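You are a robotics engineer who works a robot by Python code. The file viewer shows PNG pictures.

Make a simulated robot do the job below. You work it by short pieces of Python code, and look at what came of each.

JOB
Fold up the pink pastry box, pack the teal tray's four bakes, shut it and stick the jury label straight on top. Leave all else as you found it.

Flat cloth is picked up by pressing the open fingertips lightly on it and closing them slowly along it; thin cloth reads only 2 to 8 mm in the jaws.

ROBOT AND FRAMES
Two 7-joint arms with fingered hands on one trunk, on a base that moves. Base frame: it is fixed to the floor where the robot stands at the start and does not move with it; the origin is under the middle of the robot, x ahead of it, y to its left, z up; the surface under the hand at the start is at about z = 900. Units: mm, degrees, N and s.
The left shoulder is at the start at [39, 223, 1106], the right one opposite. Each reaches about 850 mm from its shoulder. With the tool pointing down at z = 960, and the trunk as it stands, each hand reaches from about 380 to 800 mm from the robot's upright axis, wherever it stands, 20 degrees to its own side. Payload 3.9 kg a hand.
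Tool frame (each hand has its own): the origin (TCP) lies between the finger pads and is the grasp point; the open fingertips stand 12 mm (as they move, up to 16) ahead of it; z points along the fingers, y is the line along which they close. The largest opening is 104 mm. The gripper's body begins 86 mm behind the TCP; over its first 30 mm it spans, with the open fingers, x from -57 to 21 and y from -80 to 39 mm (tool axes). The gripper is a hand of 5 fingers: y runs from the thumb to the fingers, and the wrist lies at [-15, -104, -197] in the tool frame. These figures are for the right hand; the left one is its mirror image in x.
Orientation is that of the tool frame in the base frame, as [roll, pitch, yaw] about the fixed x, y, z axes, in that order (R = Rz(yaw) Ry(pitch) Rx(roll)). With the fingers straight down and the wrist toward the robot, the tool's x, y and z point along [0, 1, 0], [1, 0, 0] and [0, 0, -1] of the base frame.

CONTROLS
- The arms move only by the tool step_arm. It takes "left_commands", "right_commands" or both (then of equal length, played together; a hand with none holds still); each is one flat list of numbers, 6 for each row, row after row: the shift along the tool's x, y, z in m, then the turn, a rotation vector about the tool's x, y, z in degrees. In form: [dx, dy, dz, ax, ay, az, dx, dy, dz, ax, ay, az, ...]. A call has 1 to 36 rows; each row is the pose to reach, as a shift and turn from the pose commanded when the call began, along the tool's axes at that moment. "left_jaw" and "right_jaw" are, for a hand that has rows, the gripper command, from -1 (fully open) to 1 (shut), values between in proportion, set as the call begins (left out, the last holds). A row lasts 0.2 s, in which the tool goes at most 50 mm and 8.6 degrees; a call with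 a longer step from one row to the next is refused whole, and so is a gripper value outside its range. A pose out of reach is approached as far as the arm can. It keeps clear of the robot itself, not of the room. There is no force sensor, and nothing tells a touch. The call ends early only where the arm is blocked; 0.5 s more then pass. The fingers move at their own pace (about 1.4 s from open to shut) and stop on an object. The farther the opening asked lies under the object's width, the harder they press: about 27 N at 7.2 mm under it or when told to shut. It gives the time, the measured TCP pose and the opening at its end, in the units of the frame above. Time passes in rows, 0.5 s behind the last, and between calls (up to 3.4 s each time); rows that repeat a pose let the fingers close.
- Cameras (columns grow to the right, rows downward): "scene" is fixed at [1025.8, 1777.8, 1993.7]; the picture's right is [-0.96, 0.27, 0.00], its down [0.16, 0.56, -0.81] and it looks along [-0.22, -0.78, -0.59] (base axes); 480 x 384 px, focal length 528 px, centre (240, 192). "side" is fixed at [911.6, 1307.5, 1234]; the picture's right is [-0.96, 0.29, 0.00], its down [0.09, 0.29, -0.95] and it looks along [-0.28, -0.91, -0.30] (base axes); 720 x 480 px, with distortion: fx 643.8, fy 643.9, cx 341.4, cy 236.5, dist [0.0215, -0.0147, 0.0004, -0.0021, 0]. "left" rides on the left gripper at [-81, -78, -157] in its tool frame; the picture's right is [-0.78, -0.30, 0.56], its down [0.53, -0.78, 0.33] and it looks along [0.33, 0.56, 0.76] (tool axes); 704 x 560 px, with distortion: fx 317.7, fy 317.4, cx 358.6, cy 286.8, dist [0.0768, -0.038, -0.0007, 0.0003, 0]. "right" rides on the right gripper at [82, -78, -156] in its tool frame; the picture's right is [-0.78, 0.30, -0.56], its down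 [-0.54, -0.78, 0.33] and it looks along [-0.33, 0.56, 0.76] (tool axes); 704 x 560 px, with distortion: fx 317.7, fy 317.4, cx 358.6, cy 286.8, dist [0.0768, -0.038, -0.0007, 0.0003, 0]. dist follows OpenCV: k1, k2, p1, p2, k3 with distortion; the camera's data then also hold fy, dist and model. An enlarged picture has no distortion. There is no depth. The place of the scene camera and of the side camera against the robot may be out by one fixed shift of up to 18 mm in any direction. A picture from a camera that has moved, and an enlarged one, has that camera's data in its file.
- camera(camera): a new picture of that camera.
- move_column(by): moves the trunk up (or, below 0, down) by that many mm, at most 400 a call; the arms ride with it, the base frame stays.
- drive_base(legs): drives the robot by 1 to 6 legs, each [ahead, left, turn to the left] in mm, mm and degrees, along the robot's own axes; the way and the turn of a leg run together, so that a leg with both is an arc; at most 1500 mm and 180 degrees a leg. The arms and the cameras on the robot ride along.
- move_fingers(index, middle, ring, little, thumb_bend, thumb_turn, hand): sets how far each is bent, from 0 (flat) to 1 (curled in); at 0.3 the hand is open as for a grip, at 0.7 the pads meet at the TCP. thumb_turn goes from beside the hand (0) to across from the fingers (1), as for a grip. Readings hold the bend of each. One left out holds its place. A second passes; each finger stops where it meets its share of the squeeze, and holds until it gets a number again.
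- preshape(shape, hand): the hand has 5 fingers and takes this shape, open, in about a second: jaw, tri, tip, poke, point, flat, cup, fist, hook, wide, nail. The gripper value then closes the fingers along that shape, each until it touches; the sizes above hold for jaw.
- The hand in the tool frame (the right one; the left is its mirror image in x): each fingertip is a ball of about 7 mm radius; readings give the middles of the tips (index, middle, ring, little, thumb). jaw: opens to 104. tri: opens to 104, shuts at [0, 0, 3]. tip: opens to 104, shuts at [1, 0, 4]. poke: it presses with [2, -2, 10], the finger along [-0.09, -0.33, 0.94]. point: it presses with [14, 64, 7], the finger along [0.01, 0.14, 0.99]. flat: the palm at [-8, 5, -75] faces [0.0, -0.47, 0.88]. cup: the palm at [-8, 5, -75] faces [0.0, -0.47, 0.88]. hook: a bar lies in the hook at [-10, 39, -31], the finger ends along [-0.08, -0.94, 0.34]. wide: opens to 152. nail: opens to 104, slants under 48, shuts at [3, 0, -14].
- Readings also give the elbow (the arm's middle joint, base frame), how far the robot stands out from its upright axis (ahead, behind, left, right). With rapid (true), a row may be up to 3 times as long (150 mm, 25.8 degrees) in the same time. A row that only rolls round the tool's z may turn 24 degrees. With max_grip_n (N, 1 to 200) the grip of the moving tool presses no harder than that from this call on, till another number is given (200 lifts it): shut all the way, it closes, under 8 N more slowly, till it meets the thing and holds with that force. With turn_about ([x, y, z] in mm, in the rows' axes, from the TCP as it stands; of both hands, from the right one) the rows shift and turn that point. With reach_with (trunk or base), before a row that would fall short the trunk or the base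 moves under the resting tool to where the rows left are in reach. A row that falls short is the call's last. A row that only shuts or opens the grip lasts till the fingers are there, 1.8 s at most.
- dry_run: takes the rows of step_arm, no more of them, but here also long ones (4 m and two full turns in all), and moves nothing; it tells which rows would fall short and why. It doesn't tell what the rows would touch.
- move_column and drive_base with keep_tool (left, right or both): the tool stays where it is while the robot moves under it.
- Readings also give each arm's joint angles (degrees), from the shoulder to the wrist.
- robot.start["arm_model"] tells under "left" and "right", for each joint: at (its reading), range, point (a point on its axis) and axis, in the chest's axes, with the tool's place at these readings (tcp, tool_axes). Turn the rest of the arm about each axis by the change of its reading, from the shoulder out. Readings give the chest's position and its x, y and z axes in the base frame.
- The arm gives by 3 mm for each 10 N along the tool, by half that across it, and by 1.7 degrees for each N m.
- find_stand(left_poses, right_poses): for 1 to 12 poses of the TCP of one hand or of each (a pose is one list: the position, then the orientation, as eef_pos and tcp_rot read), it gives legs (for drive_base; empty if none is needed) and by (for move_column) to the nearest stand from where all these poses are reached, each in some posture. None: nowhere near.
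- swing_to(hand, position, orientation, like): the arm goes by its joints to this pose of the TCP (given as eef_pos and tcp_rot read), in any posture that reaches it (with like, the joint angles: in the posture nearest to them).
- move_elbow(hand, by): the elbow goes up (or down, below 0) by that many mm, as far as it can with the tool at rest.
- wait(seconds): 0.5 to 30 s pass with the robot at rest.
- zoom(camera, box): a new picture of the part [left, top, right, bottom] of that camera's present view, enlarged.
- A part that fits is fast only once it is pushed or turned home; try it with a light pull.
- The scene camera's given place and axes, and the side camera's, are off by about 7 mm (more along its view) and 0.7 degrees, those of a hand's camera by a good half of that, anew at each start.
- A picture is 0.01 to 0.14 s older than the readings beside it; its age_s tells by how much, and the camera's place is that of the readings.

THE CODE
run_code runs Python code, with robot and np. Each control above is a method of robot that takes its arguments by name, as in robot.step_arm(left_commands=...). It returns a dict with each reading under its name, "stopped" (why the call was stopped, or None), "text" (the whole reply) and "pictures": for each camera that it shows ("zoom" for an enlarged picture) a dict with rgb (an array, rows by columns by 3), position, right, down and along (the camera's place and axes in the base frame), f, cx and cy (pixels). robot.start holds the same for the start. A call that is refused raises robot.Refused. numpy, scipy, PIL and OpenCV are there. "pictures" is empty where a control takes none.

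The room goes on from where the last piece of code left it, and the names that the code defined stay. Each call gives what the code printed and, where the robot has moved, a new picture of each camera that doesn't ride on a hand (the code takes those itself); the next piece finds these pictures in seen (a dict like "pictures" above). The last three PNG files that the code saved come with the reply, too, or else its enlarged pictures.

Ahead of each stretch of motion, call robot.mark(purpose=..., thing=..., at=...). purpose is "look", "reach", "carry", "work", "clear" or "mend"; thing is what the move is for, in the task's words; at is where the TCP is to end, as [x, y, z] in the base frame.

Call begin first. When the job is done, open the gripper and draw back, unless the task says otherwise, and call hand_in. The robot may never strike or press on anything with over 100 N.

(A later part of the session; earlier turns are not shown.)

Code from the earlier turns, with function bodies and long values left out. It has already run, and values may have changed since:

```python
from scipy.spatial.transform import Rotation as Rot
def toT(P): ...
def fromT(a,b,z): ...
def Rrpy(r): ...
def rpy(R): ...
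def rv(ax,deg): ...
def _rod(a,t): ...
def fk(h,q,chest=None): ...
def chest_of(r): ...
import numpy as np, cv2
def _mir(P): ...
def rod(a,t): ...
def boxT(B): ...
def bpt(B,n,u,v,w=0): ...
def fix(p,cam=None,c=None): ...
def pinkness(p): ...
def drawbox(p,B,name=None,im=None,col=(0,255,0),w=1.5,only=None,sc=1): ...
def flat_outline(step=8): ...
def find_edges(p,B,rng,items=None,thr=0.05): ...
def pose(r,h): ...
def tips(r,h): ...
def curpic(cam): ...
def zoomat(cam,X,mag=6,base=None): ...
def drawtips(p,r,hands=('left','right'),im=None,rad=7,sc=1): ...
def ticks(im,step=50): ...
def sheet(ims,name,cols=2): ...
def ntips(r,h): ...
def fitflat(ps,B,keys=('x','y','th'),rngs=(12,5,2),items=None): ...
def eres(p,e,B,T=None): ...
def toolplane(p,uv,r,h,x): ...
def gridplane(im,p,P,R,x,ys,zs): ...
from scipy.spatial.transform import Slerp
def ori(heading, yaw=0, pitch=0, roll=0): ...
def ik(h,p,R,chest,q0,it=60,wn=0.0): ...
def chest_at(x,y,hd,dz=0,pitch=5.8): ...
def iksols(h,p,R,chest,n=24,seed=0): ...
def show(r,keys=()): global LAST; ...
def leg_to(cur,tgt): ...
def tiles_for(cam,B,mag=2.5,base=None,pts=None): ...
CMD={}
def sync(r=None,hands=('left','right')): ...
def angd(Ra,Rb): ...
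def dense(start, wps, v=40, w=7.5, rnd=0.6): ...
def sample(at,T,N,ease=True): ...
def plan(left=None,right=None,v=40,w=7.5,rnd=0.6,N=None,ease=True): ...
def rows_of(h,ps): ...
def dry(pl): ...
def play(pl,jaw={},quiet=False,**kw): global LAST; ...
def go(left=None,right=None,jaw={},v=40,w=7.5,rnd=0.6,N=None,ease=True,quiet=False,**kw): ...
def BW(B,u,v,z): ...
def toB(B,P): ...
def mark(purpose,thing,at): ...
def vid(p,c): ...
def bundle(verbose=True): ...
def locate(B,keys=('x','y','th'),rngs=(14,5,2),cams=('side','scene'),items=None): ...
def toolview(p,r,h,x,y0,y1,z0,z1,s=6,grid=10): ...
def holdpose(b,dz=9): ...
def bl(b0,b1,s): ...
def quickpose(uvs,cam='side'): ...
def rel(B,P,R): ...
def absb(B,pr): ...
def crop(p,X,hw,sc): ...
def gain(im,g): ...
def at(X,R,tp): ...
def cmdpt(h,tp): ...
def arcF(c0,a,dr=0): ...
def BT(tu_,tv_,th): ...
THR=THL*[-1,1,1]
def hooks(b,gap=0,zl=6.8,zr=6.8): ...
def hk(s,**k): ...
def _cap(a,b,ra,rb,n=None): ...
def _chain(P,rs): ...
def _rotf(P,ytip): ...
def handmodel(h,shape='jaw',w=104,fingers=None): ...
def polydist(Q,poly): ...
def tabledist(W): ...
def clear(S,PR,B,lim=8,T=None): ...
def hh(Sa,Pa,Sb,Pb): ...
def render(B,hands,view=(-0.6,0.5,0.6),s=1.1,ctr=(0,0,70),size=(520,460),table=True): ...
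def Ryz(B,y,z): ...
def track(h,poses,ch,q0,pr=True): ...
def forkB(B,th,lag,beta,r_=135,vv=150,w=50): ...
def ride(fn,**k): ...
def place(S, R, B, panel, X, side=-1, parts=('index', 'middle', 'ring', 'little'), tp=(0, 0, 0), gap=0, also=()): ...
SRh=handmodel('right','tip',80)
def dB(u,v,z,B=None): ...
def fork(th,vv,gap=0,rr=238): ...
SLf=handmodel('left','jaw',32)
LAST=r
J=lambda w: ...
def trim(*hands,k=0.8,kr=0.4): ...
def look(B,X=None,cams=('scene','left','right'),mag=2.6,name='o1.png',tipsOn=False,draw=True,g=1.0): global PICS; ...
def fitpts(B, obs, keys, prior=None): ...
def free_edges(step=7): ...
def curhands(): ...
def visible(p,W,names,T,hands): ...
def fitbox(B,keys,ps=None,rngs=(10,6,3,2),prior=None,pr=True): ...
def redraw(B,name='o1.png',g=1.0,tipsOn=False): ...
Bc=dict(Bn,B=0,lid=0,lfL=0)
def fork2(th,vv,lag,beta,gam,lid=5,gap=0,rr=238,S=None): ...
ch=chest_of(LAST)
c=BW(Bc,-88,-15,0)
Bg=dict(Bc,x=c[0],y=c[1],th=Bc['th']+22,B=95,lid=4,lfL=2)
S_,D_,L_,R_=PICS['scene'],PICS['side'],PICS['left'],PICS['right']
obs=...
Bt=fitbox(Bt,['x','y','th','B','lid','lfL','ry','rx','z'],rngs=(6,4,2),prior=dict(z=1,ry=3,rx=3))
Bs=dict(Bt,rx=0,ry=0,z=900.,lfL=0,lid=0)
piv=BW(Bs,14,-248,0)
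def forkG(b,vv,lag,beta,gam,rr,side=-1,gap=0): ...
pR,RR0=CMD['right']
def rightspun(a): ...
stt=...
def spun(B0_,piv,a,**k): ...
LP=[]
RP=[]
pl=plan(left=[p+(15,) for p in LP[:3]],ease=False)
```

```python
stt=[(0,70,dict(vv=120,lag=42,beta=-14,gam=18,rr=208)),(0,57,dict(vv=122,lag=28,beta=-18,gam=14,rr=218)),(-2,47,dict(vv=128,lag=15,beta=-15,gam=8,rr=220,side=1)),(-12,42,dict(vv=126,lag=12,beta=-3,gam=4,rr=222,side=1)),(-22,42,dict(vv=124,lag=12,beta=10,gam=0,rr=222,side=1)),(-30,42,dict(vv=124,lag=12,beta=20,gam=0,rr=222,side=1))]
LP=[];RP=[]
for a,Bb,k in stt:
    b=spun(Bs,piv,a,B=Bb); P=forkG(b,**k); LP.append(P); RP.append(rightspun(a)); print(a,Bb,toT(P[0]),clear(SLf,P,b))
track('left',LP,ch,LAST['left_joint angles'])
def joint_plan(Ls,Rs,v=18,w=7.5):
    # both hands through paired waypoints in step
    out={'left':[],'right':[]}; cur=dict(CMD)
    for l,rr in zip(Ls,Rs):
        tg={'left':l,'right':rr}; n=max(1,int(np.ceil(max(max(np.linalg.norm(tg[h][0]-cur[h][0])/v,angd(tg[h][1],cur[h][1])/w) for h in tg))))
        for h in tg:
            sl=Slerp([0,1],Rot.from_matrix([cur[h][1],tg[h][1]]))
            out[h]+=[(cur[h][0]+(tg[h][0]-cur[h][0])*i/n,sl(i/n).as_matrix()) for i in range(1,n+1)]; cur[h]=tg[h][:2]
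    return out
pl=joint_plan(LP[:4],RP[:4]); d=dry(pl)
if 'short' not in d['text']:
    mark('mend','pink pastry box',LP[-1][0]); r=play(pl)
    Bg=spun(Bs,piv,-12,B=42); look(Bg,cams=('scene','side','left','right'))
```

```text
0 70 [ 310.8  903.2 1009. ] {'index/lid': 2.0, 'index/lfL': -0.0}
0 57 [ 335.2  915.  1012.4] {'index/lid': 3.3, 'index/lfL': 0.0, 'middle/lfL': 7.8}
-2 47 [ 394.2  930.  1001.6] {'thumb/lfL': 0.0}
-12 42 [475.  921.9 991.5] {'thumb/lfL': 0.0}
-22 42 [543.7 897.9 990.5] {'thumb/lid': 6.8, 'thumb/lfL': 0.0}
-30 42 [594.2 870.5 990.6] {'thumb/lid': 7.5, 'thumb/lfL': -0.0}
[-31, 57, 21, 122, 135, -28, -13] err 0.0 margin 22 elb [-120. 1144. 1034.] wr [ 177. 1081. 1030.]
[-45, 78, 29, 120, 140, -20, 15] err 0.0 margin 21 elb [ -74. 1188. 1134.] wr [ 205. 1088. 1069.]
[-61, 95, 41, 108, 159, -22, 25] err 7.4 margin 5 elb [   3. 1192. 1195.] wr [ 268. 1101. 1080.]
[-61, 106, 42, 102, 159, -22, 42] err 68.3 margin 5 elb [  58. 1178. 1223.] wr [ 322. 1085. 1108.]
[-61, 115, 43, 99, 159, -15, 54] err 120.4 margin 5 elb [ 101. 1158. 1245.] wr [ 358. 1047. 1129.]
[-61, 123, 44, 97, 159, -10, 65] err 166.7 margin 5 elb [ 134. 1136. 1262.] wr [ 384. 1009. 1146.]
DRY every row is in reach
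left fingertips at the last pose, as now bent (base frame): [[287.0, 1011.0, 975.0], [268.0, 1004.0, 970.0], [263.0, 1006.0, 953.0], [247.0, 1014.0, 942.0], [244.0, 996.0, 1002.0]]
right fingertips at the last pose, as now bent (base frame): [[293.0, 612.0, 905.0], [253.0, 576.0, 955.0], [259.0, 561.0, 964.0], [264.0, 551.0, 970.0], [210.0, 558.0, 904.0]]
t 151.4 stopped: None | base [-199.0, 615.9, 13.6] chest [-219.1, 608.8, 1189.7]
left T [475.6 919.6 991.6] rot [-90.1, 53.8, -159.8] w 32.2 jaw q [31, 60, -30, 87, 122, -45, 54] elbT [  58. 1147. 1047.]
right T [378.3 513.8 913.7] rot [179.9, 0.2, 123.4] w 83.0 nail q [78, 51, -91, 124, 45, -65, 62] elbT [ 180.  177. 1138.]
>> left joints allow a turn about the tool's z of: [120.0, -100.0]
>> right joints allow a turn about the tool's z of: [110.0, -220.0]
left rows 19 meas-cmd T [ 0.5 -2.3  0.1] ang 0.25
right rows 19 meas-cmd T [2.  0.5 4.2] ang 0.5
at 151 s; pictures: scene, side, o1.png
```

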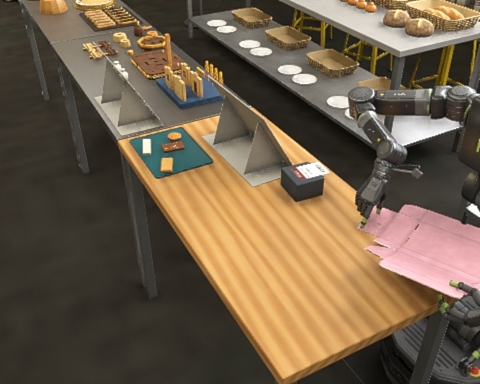

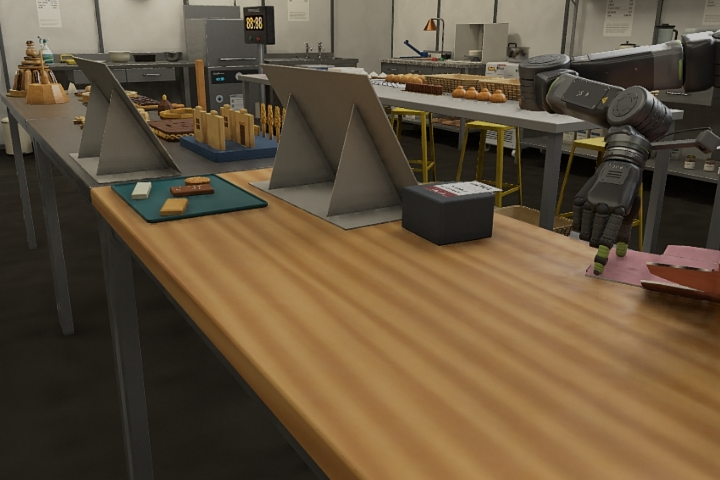

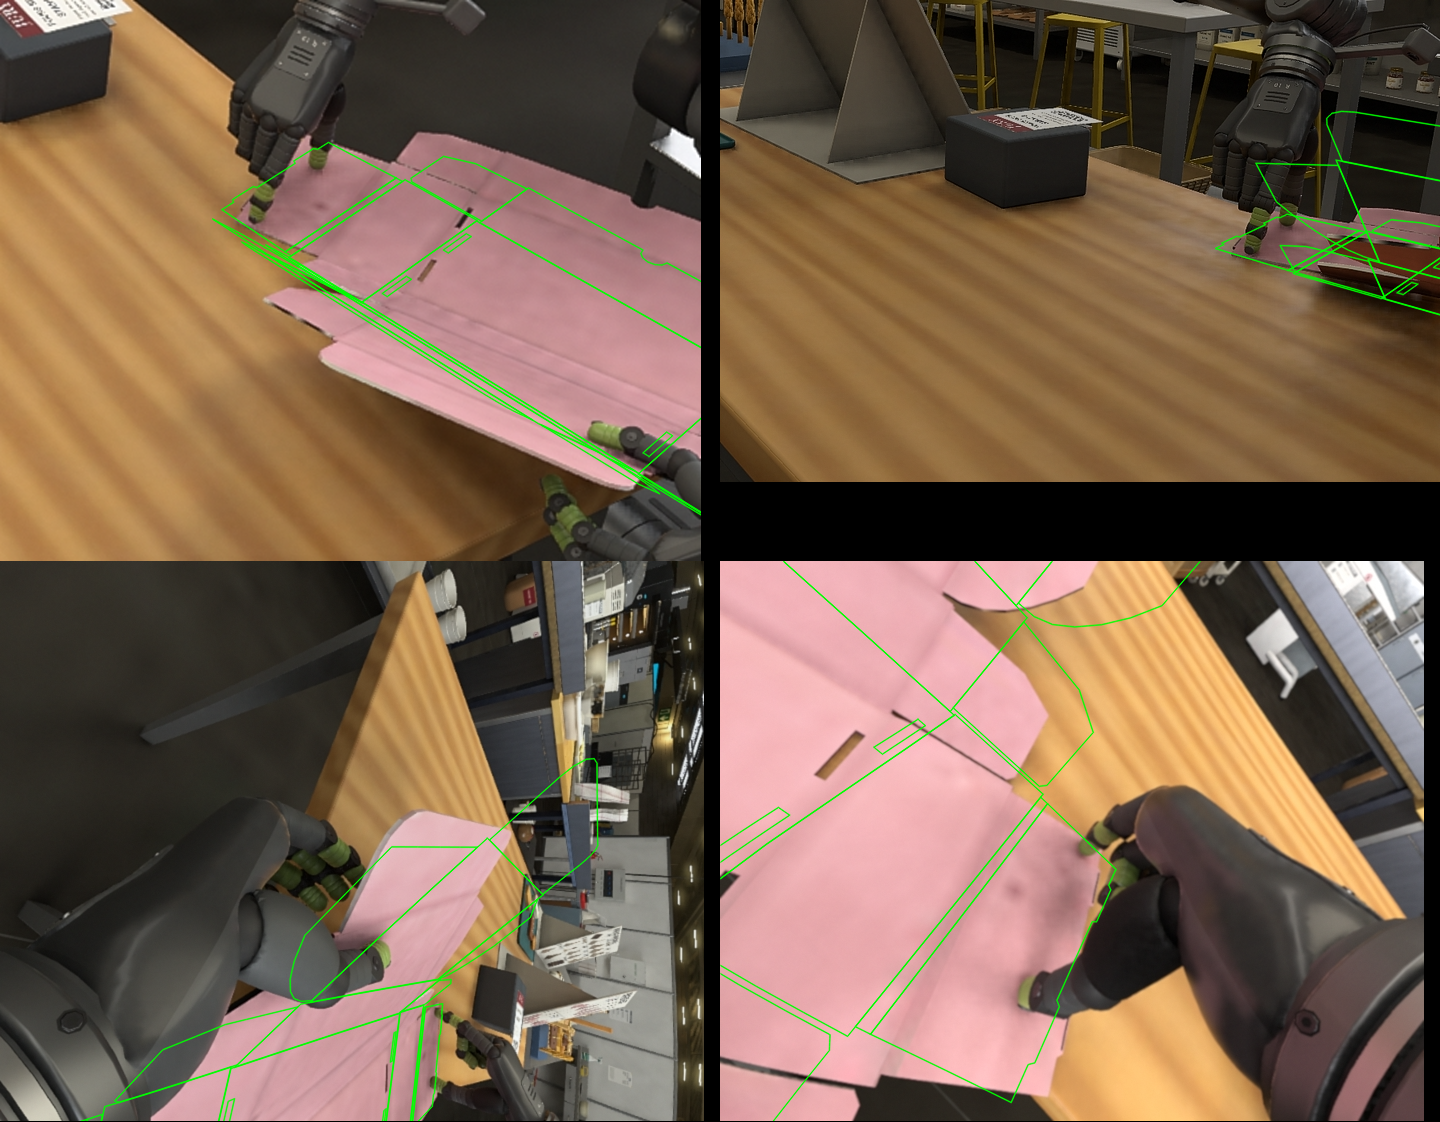

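```python
S_,D_,L_,R_=PICS['scene'],PICS['side'],PICS['left'],PICS['right']
obs=[(R_,'base',(42,-116.4,1.5),(840-720,755-561)),(R_,'IR',(-73.3,-273.3,1.5),(1050-720,1096-561)),(R_,'OR',(-80.4,-196.4,1.5),(879-720,1086-561)),
(S_,'base',(42,-116.4,1.5),(427,270)),(S_,'base',(-42,-116.4,1.5),(464,218)),(S_,'lfR',(277.8,-175.1),(264,300)),(S_,'tuck',(367,-101),(321,358)),(S_,'tuck',(367,101),(630,488)),(R_,'BeR',(134.3,-194.4),(1048-720,717-561))]
Bt=fitpts(dict(Bs,B=24),obs,['x','y','th','B','lid','ry','rx'],prior=dict(ry=5,rx=5))
Bt=fitbox(Bt,['x','y','th','B','lid','ry','rx','z'],rngs=(6,4,2),prior=dict(z=1,ry=3,rx=3)); redraw(Bt)
print(toB(Bt,tips(LAST,'right'))[[0,4]],(tips(LAST,'left')-boxT(Bt)['lid'][1])@boxT(Bt)['lid'][0])
print(clear(handmodel('left','jaw',32),pose(LAST,'left'),Bt,15))
sheet([render(Bt,[(SLf,pose(LAST,'left')),(SRh,pose(LAST,'right'))],view=v,ctr=(80,0,60),s=0.7) for v in ((0,0,1),(0.1,1,0.15))],'o2.png')
```

```text
{'x': 81.4, 'y': 772.2, 'th': 39.2, 'B': 24.3, 'lid': 3.5, 'ry': -1.1, 'rx': -0.1} res [ 1.   0.4  0.   0.  -0.2  1.  -0.1  0.6 -0.5  1.   1.2  1.   3.4  0.4 -3.6 -0.9  0.1 -1. ]
{'x': 82.3, 'y': 773.3, 'th': 38.8, 'B': 30.5, 'lid': -2.7, 'ry': 0.7, 'rx': -0.0, 'z': 900.2} T [254.2 735. ] med 0.69 {'F': 19, 'B': 3, 'lid': 4, 'tuck': 70, 'FeR': 53, 'BeR': 65, 'OR': 34, 'IR': 94, 'lfR': 64, 'base': 25, 'lfL': 1}
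[[  64.3 -257.6    9.7]
 [ -32.8 -246.6   10.2]] [[312.9  59.5 -30.5]
 [298.2  61.8 -37.9]
 [285.7  68.9 -47.5]
 [276.   82.3 -58.7]
 [288.1  73.3   7.6]]
{'thumb/lid': -7.7, 'thumb/tuck': -1.4, 'thumb/lfL': -8.0, 'palm/lfL': 9.8, 'wrist/lfL': 9.8}
at 151 s; pictures: o1.png, o2.png
```

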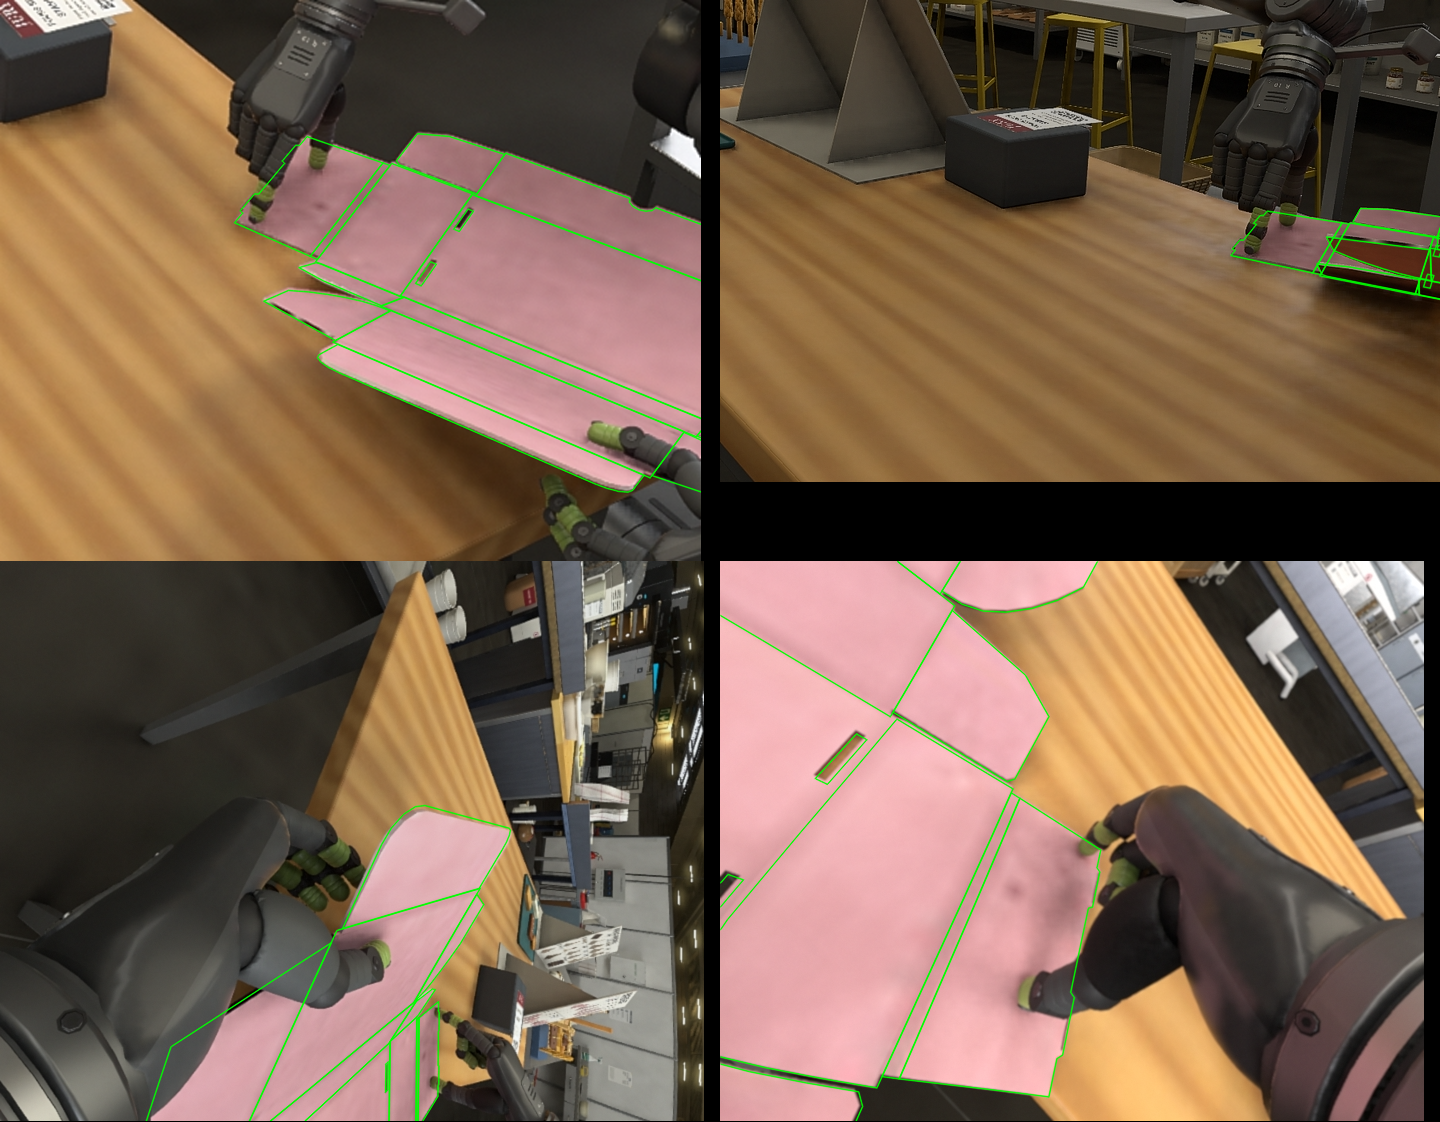

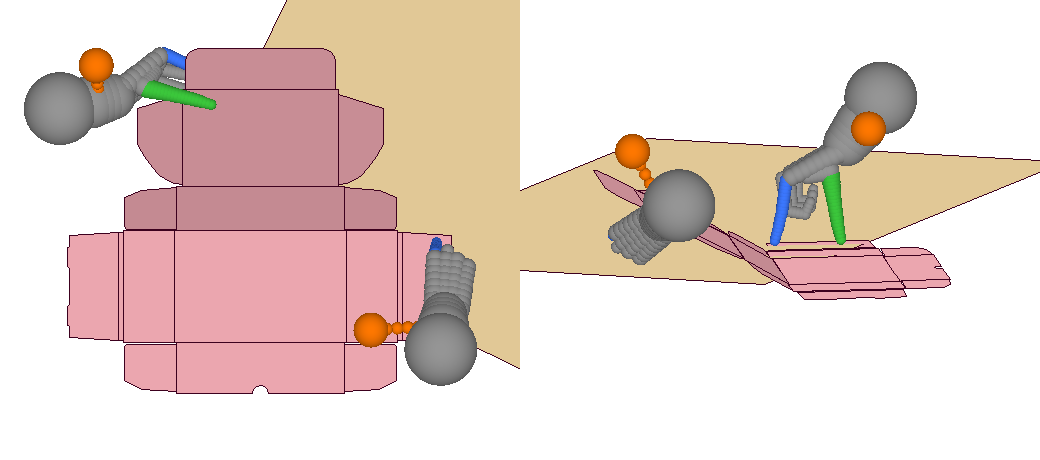

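```python
Bs=dict(Bt,rx=0,ry=0,z=900.,lfL=0,lid=0,B=36)
def pinchflap(b,beta=18,X=(240,124),lag=0):
    t2=np.radians(b['B']+lag); bb=np.radians(beta); e2=np.array([np.cos(t2),0,np.sin(t2)]); n2=np.array([-np.sin(t2),0,np.cos(t2)])
    return bpt(b,'lfL',X[0],X[1]),Ryz(b,-n2,np.array([0,-np.cos(bb),0])+e2*np.sin(bb))
Pp=pinchflap(Bs); Bg=dict(BT(405,735,13),B=36); Pe=pinchflap(Bg)
print(clear(SLf,Pp,Bs,15),clear(handmodel('left','jaw',3),Pp,Bs,5),toT(Pp[0]),toT(Pe[0]),toT(CMD['left'][0]))
dry(plan(left=[Pp,Pe]))
mark('mend','lid flap of the box',Pp[0])
r=go(left=[Pp+(14,)],w=5,quiet=True)
r=go(left=[Pp],jaw={'left':1},N=3,max_grip_n=20); print(r['left_fingertips'])
look(Bs,cams=('scene','side','left','right'),draw=False)
Bt=fitbox(Bs,['x','y','th','B','lid','lfL','ry'],rngs=(10,6,3,2),prior=dict(ry=3,x=3,y=3,th=2,lfL=6)); redraw(Bt)
```

```text
{'middle/lid': 14.9, 'ring/lid': 14.5, 'index/lfL': 13.5, 'middle/lfL': 14.5, 'ring/lfL': 14.6, 'little/lfL': 7.1, 'thumb/lfL': 13.3} {'index/lid': 4.3, 'middle/lid': 2.8, 'ring/lid': 0.0, 'little/lid': 2.0, 'thumb/lid': 3.7, 'index/lfL': 0.0, 'middle/lfL': -0.0, 'ring/lfL': 0.0, 'little/lfL': -2.2, 'thumb/lfL': -0.5} [388.7 937.7 995.9] [614.3 859.  995.9] [475.  921.9 991.5]
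DRY every row is in reach
left fingertips at the last pose, as now bent (base frame): [[425.0, 977.0, 981.0], [414.0, 969.0, 972.0], [402.0, 965.0, 961.0], [386.0, 968.0, 949.0], [394.0, 969.0, 1016.0]]
left rows 10 meas-cmd T [ 0.  -1.3 -0.2] ang 0.33
t 156.2 stopped: None | base [-198.9, 615.9, 13.6] chest [-219.0, 609.0, 1192.1]
left T [388.3 935.2 994. ] rot [-77.4, 34.2, -119.2] w 0.0 jaw q [-25, 86, -4, 123, 140, 8, 76] elbT [ -32. 1194. 1161.]
right T [376.9 515.4 913.2] rot [180.0, 0.1, 123.3] w 84.7 nail q [78, 51, -91, 124, 44, -65, 62] elbT [ 179.  180. 1143.]
>> left joints allow a turn about the tool's z of: [350.0, -50.0]
left rows 3 meas-cmd T [-0.4 -2.5 -1.9] ang 0.27
[[-10.7, 2.8, 4.4], [10.1, 3.7, 2.4], [27.1, 3.4, 0.1], [41.9, 3.2, -11.9], [-1.5, -9.1, 2.7]]
{'x': 81.5, 'y': 773.5, 'th': 39.0, 'B': 39.8, 'lid': -4.0, 'lfL': 1.2, 'ry': 1.0} T [253.4 735.3] med 0.69 {'F': 19, 'lid': 4, 'tuck': 60, 'lfL': 18, 'FeR': 32, 'OR': 38, 'IR': 87, 'lfR': 82, 'base': 23, 'B': 3, 'BeR': 55}
at 156 s; pictures: scene, side, o1.png
```

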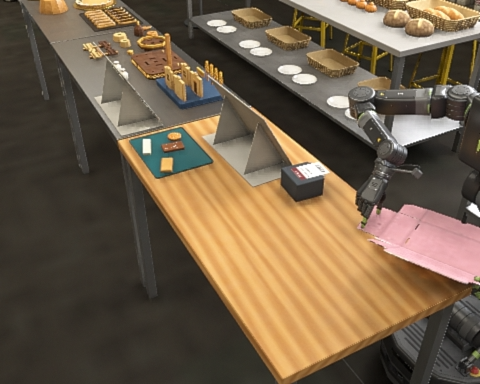

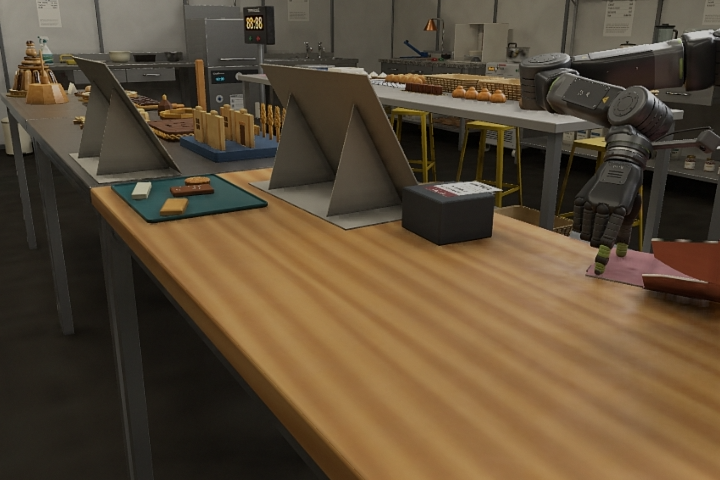

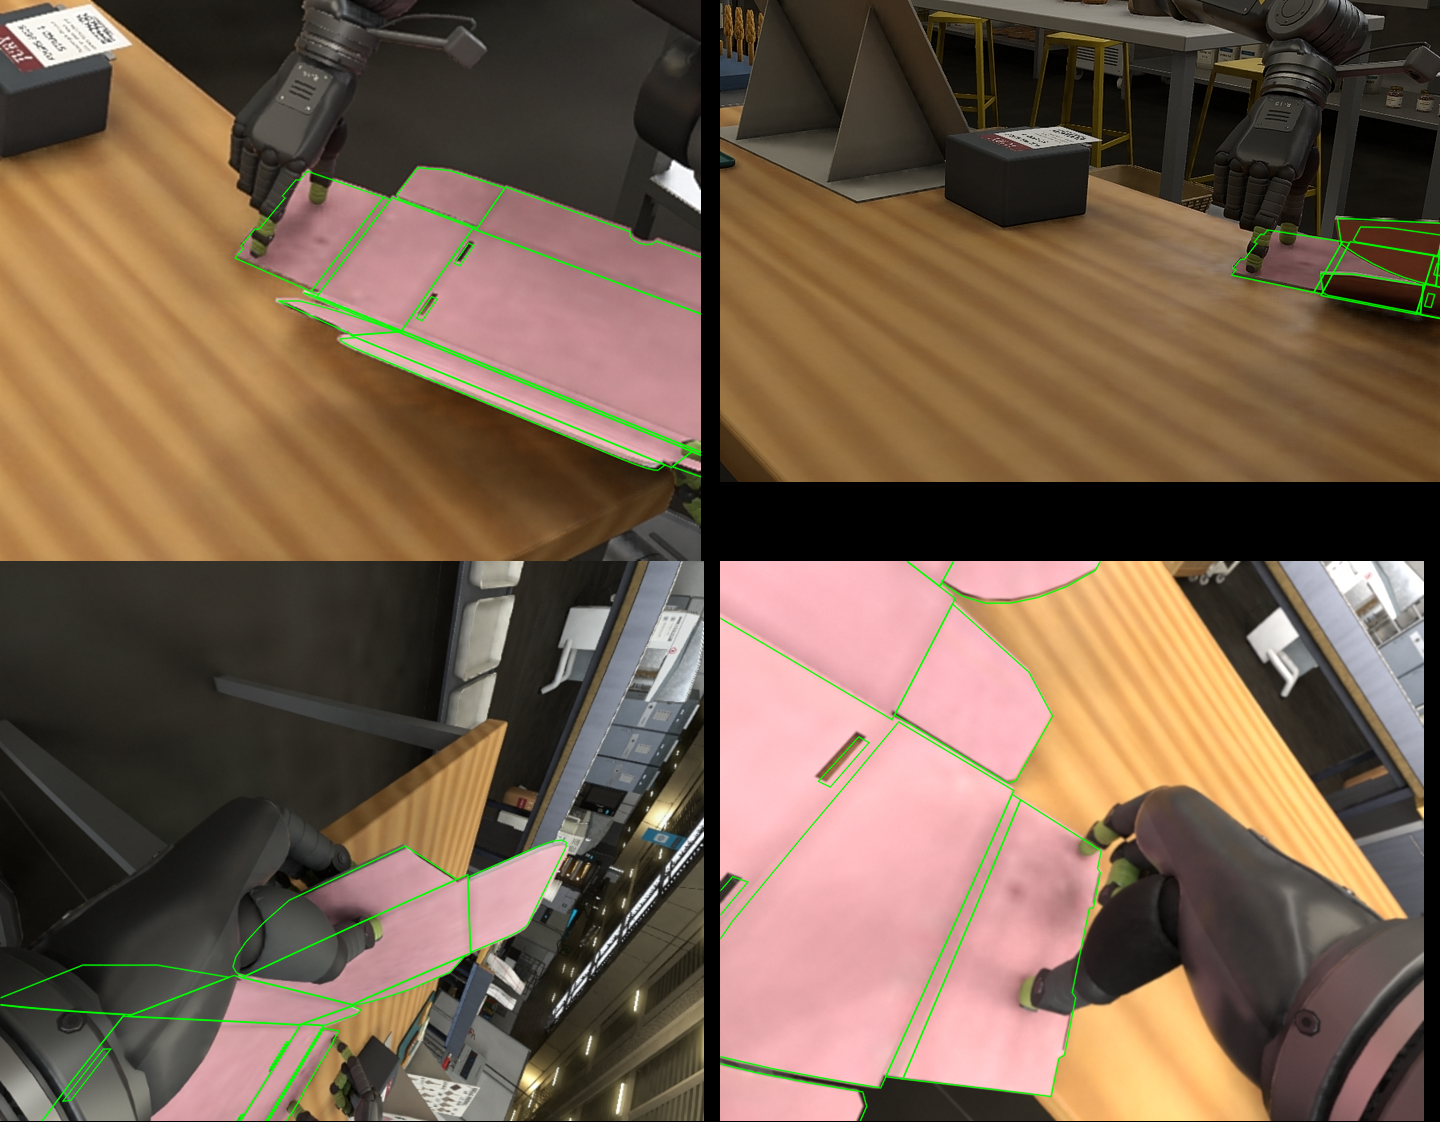

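```python
Bs=dict(Bt,ry=0); gl=rel(Bs,*CMD['left'])
Bg=BT(408,735,13); Bg.update(B=Bs['B'],lid=Bs['lid'])
p0,R0=CMD['right']
r=go(right=[(p0+[0,0,40],R0)],quiet=True)
pl=plan(left=[absb(bl(Bs,Bg,s),gl)+(22,) for s in (0.25,0.5,0.75,1)]); d=dry(pl)
if 'short' not in d['text']:
    mark('carry','pink pastry box',pl['left'][-1][0]); r=play(pl)
    look(Bg,cams=('scene','side','left','right'),draw=False)
    Bt=fitbox(Bg,['x','y','th','B','lid','lfL'],rngs=(18,10,6,3,2),prior=dict(lfL=6)); redraw(Bt)
```

```text
right rows 2 meas-cmd T [-0.   2.4 -1.7] ang 0.13
DRY every row is in reach
left fingertips at the last pose, as now bent (base frame): [[420.0, 975.0, 998.0], [407.0, 967.0, 988.0], [394.0, 962.0, 978.0], [378.0, 965.0, 969.0], [407.0, 971.0, 1004.0]]
t 161.3 stopped: None | base [-199.0, 615.9, 13.6] chest [-216.8, 610.1, 1188.7]
left T [618.5 855.8 995.1] rot [-77.3, 34.0, -145.0] w 0.0 jaw q [67, 41, -68, 54, 142, -45, 63] elbT [ 196. 1069. 1081.]
right T [377.1 513.4 946.2] rot [179.4, 0.1, 123.0] w 80.9 nail q [83, 52, -89, 126, 50, -68, 62] elbT [ 183.  176. 1156.]
>> left joints allow a turn about the tool's z of: [90.0, -30.0]
left rows 13 meas-cmd T [ 0.1 -1.8 -0.8] ang 0.31
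{'x': 224.9, 'y': 817.1, 'th': 10.4, 'B': 35.9, 'lid': -2.3, 'lfL': 3.5} T [403.  745.5] med 0.83 {'F': 12, 'lid': 8, 'tuck': 94, 'lfL': 36, 'FeR': 53, 'BeR': 75, 'OR': 32, 'IR': 80, 'lfR': 97, 'base': 36, 'B': 2}
at 161 s; pictures: scene, side, o1.png
```

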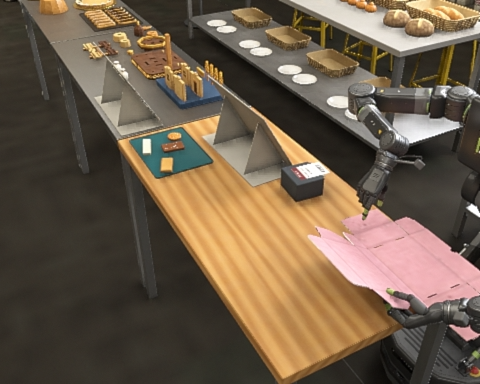

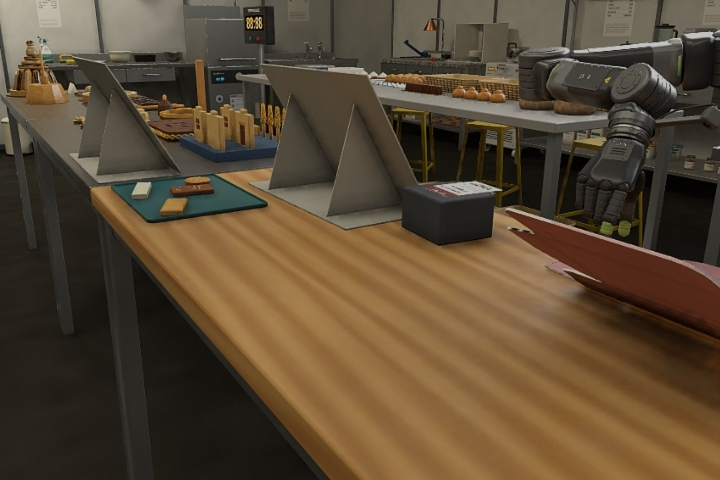

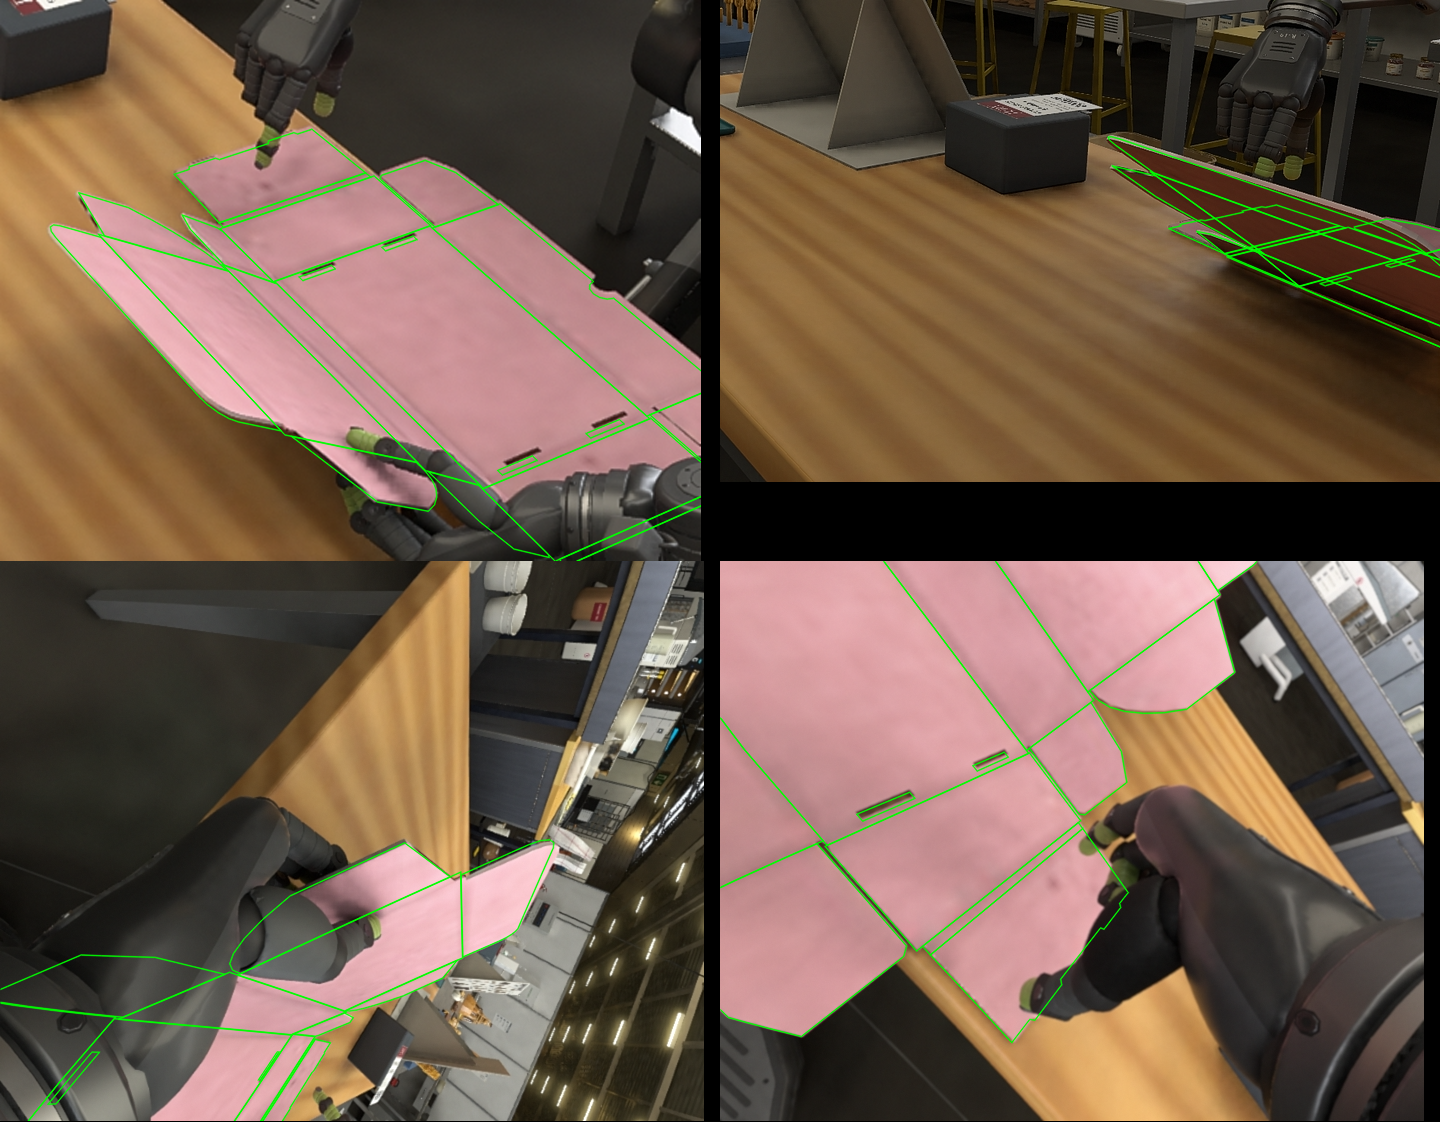

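```python
p0,R0=CMD['left']
Bf=dict(Bt,B=46,lid=0,lfL=0)
P1=(p0+R0@np.array([0,-8,-2.]),R0); P2=(p0+R0@np.array([0,-14,-85.]),R0)
mark('clear','lid flap of the box',P2[0])
r=go(left=[P1+(3,),P2+(25,)],jaw={'left':J(80)},max_grip_n=200,quiet=True)
g=fromT(-155,715,0); mark('reach','front wall of the box',BW(Bt,-115,-60,0))
r=ride(robot.drive_base,legs=[leg_to(r['robot x, y, heading'],[g[0],g[1],12.0])]); sync()
look(Bf,cams=('scene','side','left','right'),draw=False)
Bt=fitbox(Bf,['x','y','th','B','lid'],rngs=(18,10,6,3,2)); redraw(Bt)
```

```text
left rows 8 meas-cmd T [ 2.9 -0.3  0.5] ang 0.37
t 166.9 stopped: None | base [-315.6, 658.8, 12.1] chest [-331.5, 654.6, 1190.0]
left T [497.2 990.2 992.7] rot [-77.4, 33.9, -146.5] w 77.7 jaw q [62, 47, -60, 50, 141, -55, 59] elbT [  79. 1160. 1078.]
right T [273.  573.  946.7] rot [179.6, 0.1, 121.5] w 80.9 nail q [83, 52, -89, 126, 49, -68, 62] elbT [  71.  239. 1158.]
{'x': 226.1, 'y': 815.8, 'th': 9.9, 'B': 33.1, 'lid': -0.2} T [403.9 744.1] med 0.71 {'F': 57, 'B': 5, 'lid': 7, 'tuck': 113, 'FeL': 8, 'BeL': 39, 'OL': 21, 'lfL': 50, 'FeR': 95, 'BeR': 69, 'OR': 46, 'IR': 67, 'lfR': 95, 'base': 47}
at 167 s; pictures: scene, side, o1.png
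```

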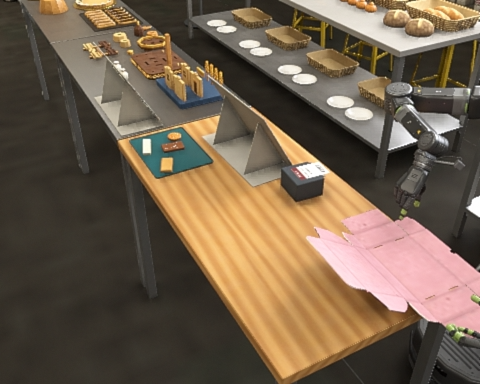

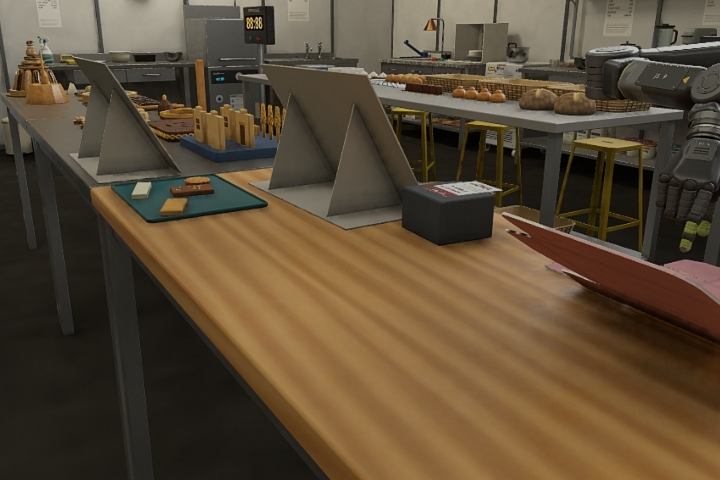

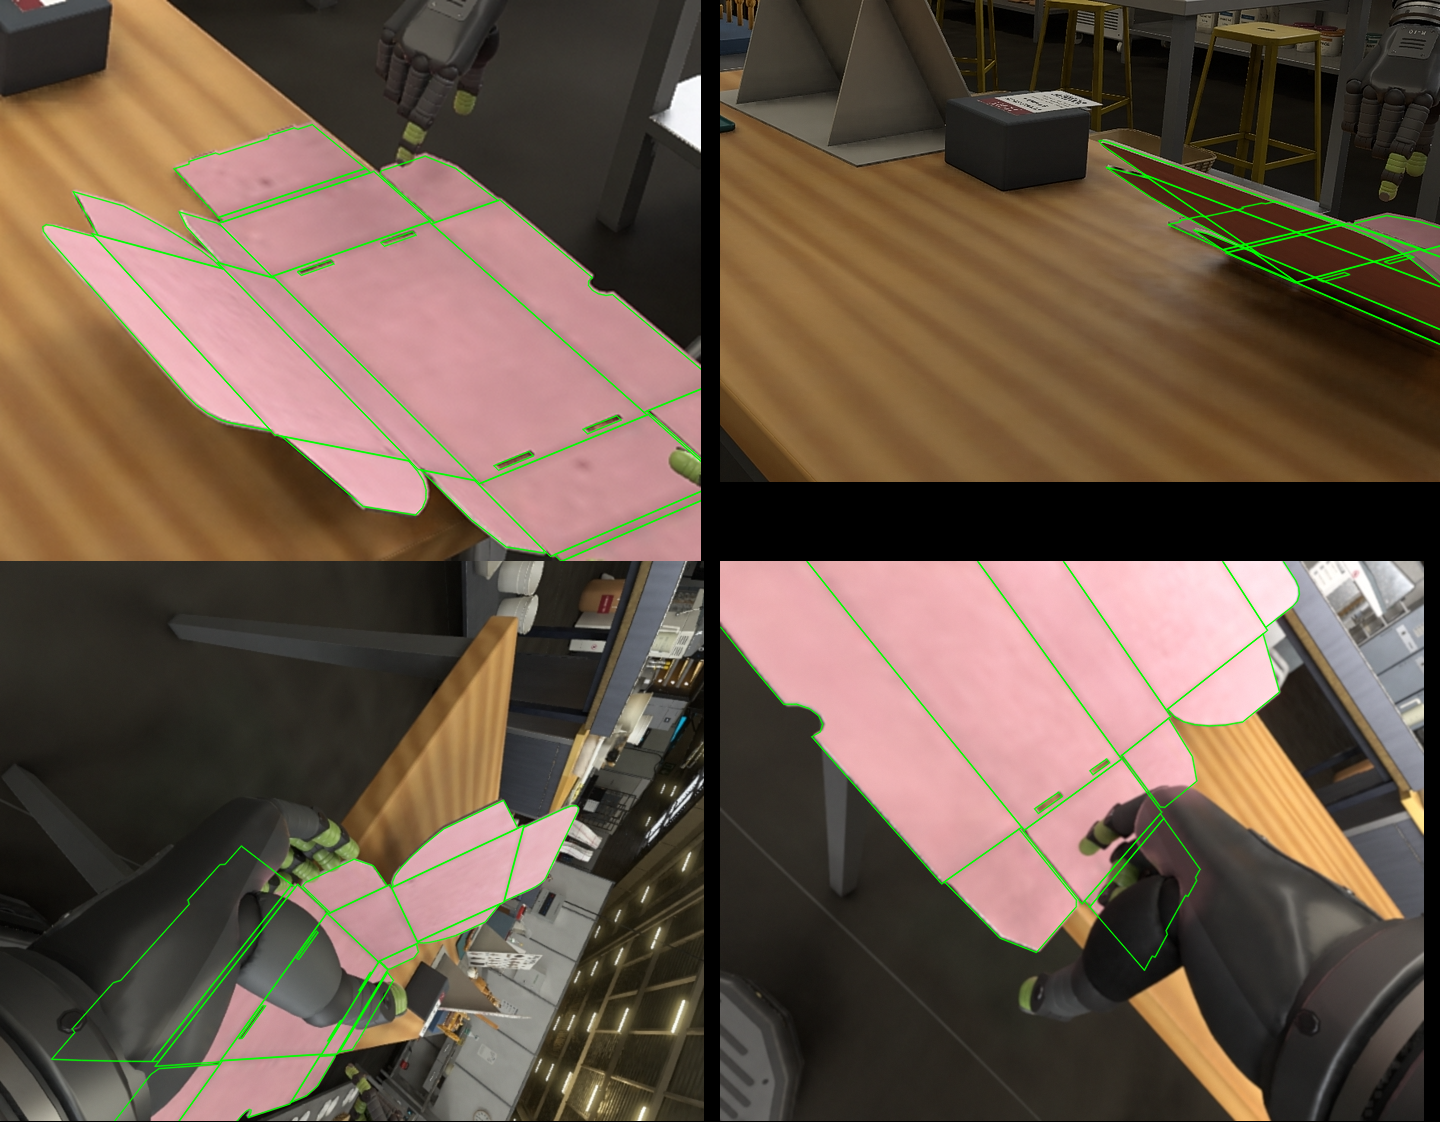

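```python
Bc=dict(Bt,lid=0)
SLo=handmodel('left','jaw',104); SRn=handmodel('right','nail')
HoldL=(BW(Bc,18,40,9.5),ori(Bc['th'],-80,0.7))
def scoopF(th,pitch,rr=60,v=-62,gap=0,yaw=8):
    b=dict(Bc,F=th); t=np.radians(th); X=np.array([-79.4-rr*np.cos(t),v,1.5+rr*np.sin(t)])+(9.5+gap)*np.array([-np.sin(t),0,-np.cos(t)])
    return at(BW(Bc,*X),ori(Bc['th'],yaw,pitch),THR)
sc_=[(0,28,66,-62,4),(0,28,63),(20,26,62),(45,22,62),(70,16,62),(90,12,62),(115,6,62),(140,0,62),(165,-3,62)]
for a in sc_:
    P=scoopF(*a); b=dict(Bc,F=a[0]); print(a,toB(Bc,P[0]),clear(SRn,P,b),{k:v for k,v in clear(SLo,HoldL,b).items() if 'table' not in k and 'base' not in k},hh(SRn,P,SLo,HoldL))
ch=chest_of(LAST); pre=(scoopF(*sc_[0])[0]+dB(-28,0,0),scoopF(*sc_[0])[1]); print(clear(SRn,pre,Bc,15))
track('right',[(pre[0]+[0,0,50],pre[1]),pre]+[scoopF(*a) for a in sc_],ch,LAST['right_joint angles'])
p0,R0=CMD['left']; sl=Slerp([0,1],Rot.from_matrix([R0,HoldL[1]]))
wl=[(BW(Bc,60,170,130),sl(0.45).as_matrix()),(HoldL[0]+dB(0,15,65),HoldL[1]),(HoldL[0]+[0,0,10],HoldL[1],25),HoldL+(5,)]
track('left',wl,ch,LAST['left_joint angles'])
for P in plan(left=wl)['left']: print(clear(SLo,P,Bc,12),end=' ')
```

```text
(0, 28, 66, -62, 4) [-112.1  -58.3  -11.2] {'index/F': 4.7, 'middle/F': 5.9, 'thumb/F': 4.2, 'index/table': 7.9} {} (95.9, 'index', 'index')
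(0, 28, 63) [-109.1  -58.3   -7.2] {'thumb/F': 0.2} {} (93.3, 'index', 'index')
(20, 26, 62) [-107.6  -58.3   13.4] {'thumb/F': 0.2} {} (92.0, 'index', 'index')
(45, 22, 62) [-96.7 -58.3  36. ] {'thumb/F': 0.2} {} (82.1, 'index', 'index')
(70, 16, 62) [-76.7 -58.4  50.4] {'thumb/F': 0.2} {} (64.1, 'index', 'index')
(90, 12, 62) [-56.6 -58.5  55.1] {'thumb/F': 0.2} {} (50.6, 'index', 'index')
(115, 6, 62) [-30.6 -58.6  49.9] {'thumb/F': 0.2} {} (33.0, 'index', 'middle')
(140, 0, 62) [ -8.2 -58.8  33.6] {'thumb/F': 0.2} {} (16.8, 'index', 'middle')
(165, -3, 62) [  7.1 -58.9  10.2] {'thumb/F': 0.2} {'thumb/F': 7.2} (16.6, 'index', 'middle')
{'index/F': 4.7, 'middle/F': 5.9, 'ring/F': 9.3}
[70, 24, -98, 129, 0, -100, 95] err 0.0 margin 15 elb [ 143.  367. 1074.] wr [  78.  662. 1064.]
[66, 24, -103, 124, -7, -96, 98] err 0.0 margin 19 elb [ 132.  367. 1052.] wr [  78.  662. 1014.]
[68, 25, -102, 120, -5, -91, 98] err 0.0 margin 24 elb [ 135.  363. 1060.] wr [ 106.  661. 1014.]
[68, 25, -102, 120, -4, -90, 97] err 0.0 margin 24 elb [ 136.  362. 1062.] wr [ 109.  661. 1018.]
[70, 25, -99, 122, 1, -91, 95] err 0.0 margin 22 elb [ 140.  361. 1075.] wr [ 115.  661. 1045.]
[74, 25, -94, 121, 11, -90, 92] err 0.0 margin 23 elb [ 147.  359. 1094.] wr [ 135.  661. 1080.]
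[77, 25, -90, 117, 23, -87, 87] err 0.1 margin 27 elb [ 152.  359. 1113.] wr [ 171.  662. 1111.]
[79, 25, -88, 111, 30, -83, 82] err 0.0 margin 32 elb [ 156.  362. 1122.] wr [ 203.  661. 1126.]
[80, 23, -86, 102, 38, -79, 76] err 0.0 margin 36 elb [ 161.  371. 1129.] wr [ 247.  662. 1135.]
[80, 20, -85, 92, 45, -76, 69] err 0.0 margin 39 elb [ 166.  385. 1129.] wr [ 290.  662. 1131.]
[79, 18, -86, 84, 48, -73, 65] err 0.0 margin 41 elb [ 168.  397. 1121.] wr [ 315.  662. 1113.]
[82, 22, -63, 9, 130, -89, -12] err 5.0 margin 7 elb [ 177. 1033. 1148.] wr [ 466. 1117. 1115.]
[83, 27, -76, 62, 107, -71, -52] err 0.0 margin 44 elb [ 167. 1060. 1148.] wr [ 427.  906. 1170.]
[78, 25, -77, 60, 106, -66, -55] err 0.0 margin 48 elb [ 167. 1048. 1121.] wr [ 426.  891. 1115.]
[77, 25, -77, 60, 106, -65, -56] err 0.0 margin 48 elb [ 166. 1047. 1116.] wr [ 426.  891. 1105.]
{'little/IL': 8.3} {} {} {} {} {} {} {} {} {} {} {} {} {} {} {} {} {} {} {} {} {} {} {} {} {'index/base': 3.0, 'middle/base': 2.7, 'ring/base': 5.6, 'thumb/base': 2.1, 'index/table': 6.0, 'middle/table': 5.7, 'ring/table': 8.6, 'thumb/table': 5.1} {'index/base': -1.5, 'middle/base': -1.8, 'ring/base': 1.1, 'thumb/base': -2.4, 'index/table': 1.5, 'middle/table': 1.2, 'ring/table': 4.1, 'thumb/table': 0.6} {'index/base': -3.1, 'middle/base': -3.4, 'ring/base': -0.5, 'thumb/base': -4.0, 'index/table': -0.1, 'middle/table': -0.4, 'ring/table': 2.5, 'thumb/table': -1.0}
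at 167 s; pictures: none, as the robot has not moved
```

```python
wl[0]=(BW(Bc,25,135,140),sl(0.45).as_matrix())
wr=[(pre[0]+dB(-5,0,52),pre[1]),(pre[0]+dB(-4,0,0),pre[1],20)]
pl=plan(left=wl,right=wr); d=dry(pl)
assert 'short' not in d['text']
r=play(pl,jaw={'left':-1,'right':J(44)}); trim('right'); print(r['left_fingertips'],r['right_fingertips'])
print(toB(Bc,tips(r,'right'))[[0,4]])
mark('work','front wall of the box',scoopF(*sc_[7])[0])
r=go(right=[scoopF(*a)+(14,) for a in sc_[:8]],rnd=0.4)
Bg=dict(Bc,F=140); look(Bg,cams=('scene','left','right'),draw=False)
Bt=fitbox(Bg,['x','y','th','F'],rngs=(10,6,3,2)); redraw(Bt)
```

```text
DRY every row is in reach
left fingertips at the last pose, as now bent (base frame): [[247.0, 812.0, 906.0], [263.0, 818.0, 906.0], [278.0, 824.0, 909.0], [290.0, 830.0, 923.0], [220.0, 904.0, 906.0]]
right fingertips at the last pose, as now bent (base frame): [[136.0, 747.0, 910.0], [72.0, 717.0, 929.0], [70.0, 700.0, 936.0], [70.0, 688.0, 941.0], [53.0, 721.0, 864.0]]
t 173.6 stopped: None | base [-315.5, 658.7, 12.1] chest [-332.5, 656.6, 1190.2]
left T [424.  783.1 913.1] rot [178.6, -0.2, 19.9] w 101.7 jaw q [74, 24, -69, 60, 99, -69, -55] elbT [ 163. 1045. 1101.]
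right T [255.5 693.7 889.9] rot [152.1, -0.1, 108.0] w 44.0 nail q [65, 25, -103, 125, -8, -96, 98] elbT [ 126.  366. 1048.]
>> left joints allow a turn about the tool's z of: [30.0, -180.0]
>> right joints allow a turn about the tool's z of: [60.0, -110.0]
left rows 28 meas-cmd T [0.1 0.1 3.6] ang 0.73
right rows 28 meas-cmd T [-1.4  0.2  1.1] ang 0.15
[[-6.4, 58.1, 2.8], [11.3, 57.7, 3.7], [27.5, 59.7, 0.5], [42.8, 56.8, -19.0], [0.0, -59.8, 1.8]] [[0.8, 28.8, -14.5], [-8.8, -4.5, -47.2], [-24.7, -7.1, -54.6], [-36.2, -7.8, -61.7], [2.7, -30.2, -15.1]]
[[-127.1  -54.8   16.2]
 [-179.3  -60.3  -10.9]]
t 177.1 stopped: None | base [-315.5, 658.8, 12.1] chest [-332.4, 656.5, 1190.1]
left T [424.2 782.7 913.5] rot [178.6, -0.2, 19.9] w 91.4 jaw q [74, 24, -69, 60, 99, -68, -54] elbT [ 163. 1045. 1101.]
right T [392.4 685.8 936.9] rot [179.7, -0.2, 108.0] w 44.0 nail q [80, 21, -84, 92, 45, -77, 68] elbT [ 162.  384. 1123.]
>> right joints allow a turn about the tool's z of: [110.0, -120.0]
right rows 15 meas-cmd T [-0.1  0.   3.3] ang 0.37
{'x': 231.4, 'y': 818.3, 'th': 9.2, 'F': 139.2} T [409.6 745.2] med 0.48 {'lid': 1, 'tuck': 1, 'OL': 8, 'IR': 8, 'lfR': 2, 'base': 6, 'F': 5, 'BeL': 5}
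at 178 s; pictures: scene, side, o1.png
```

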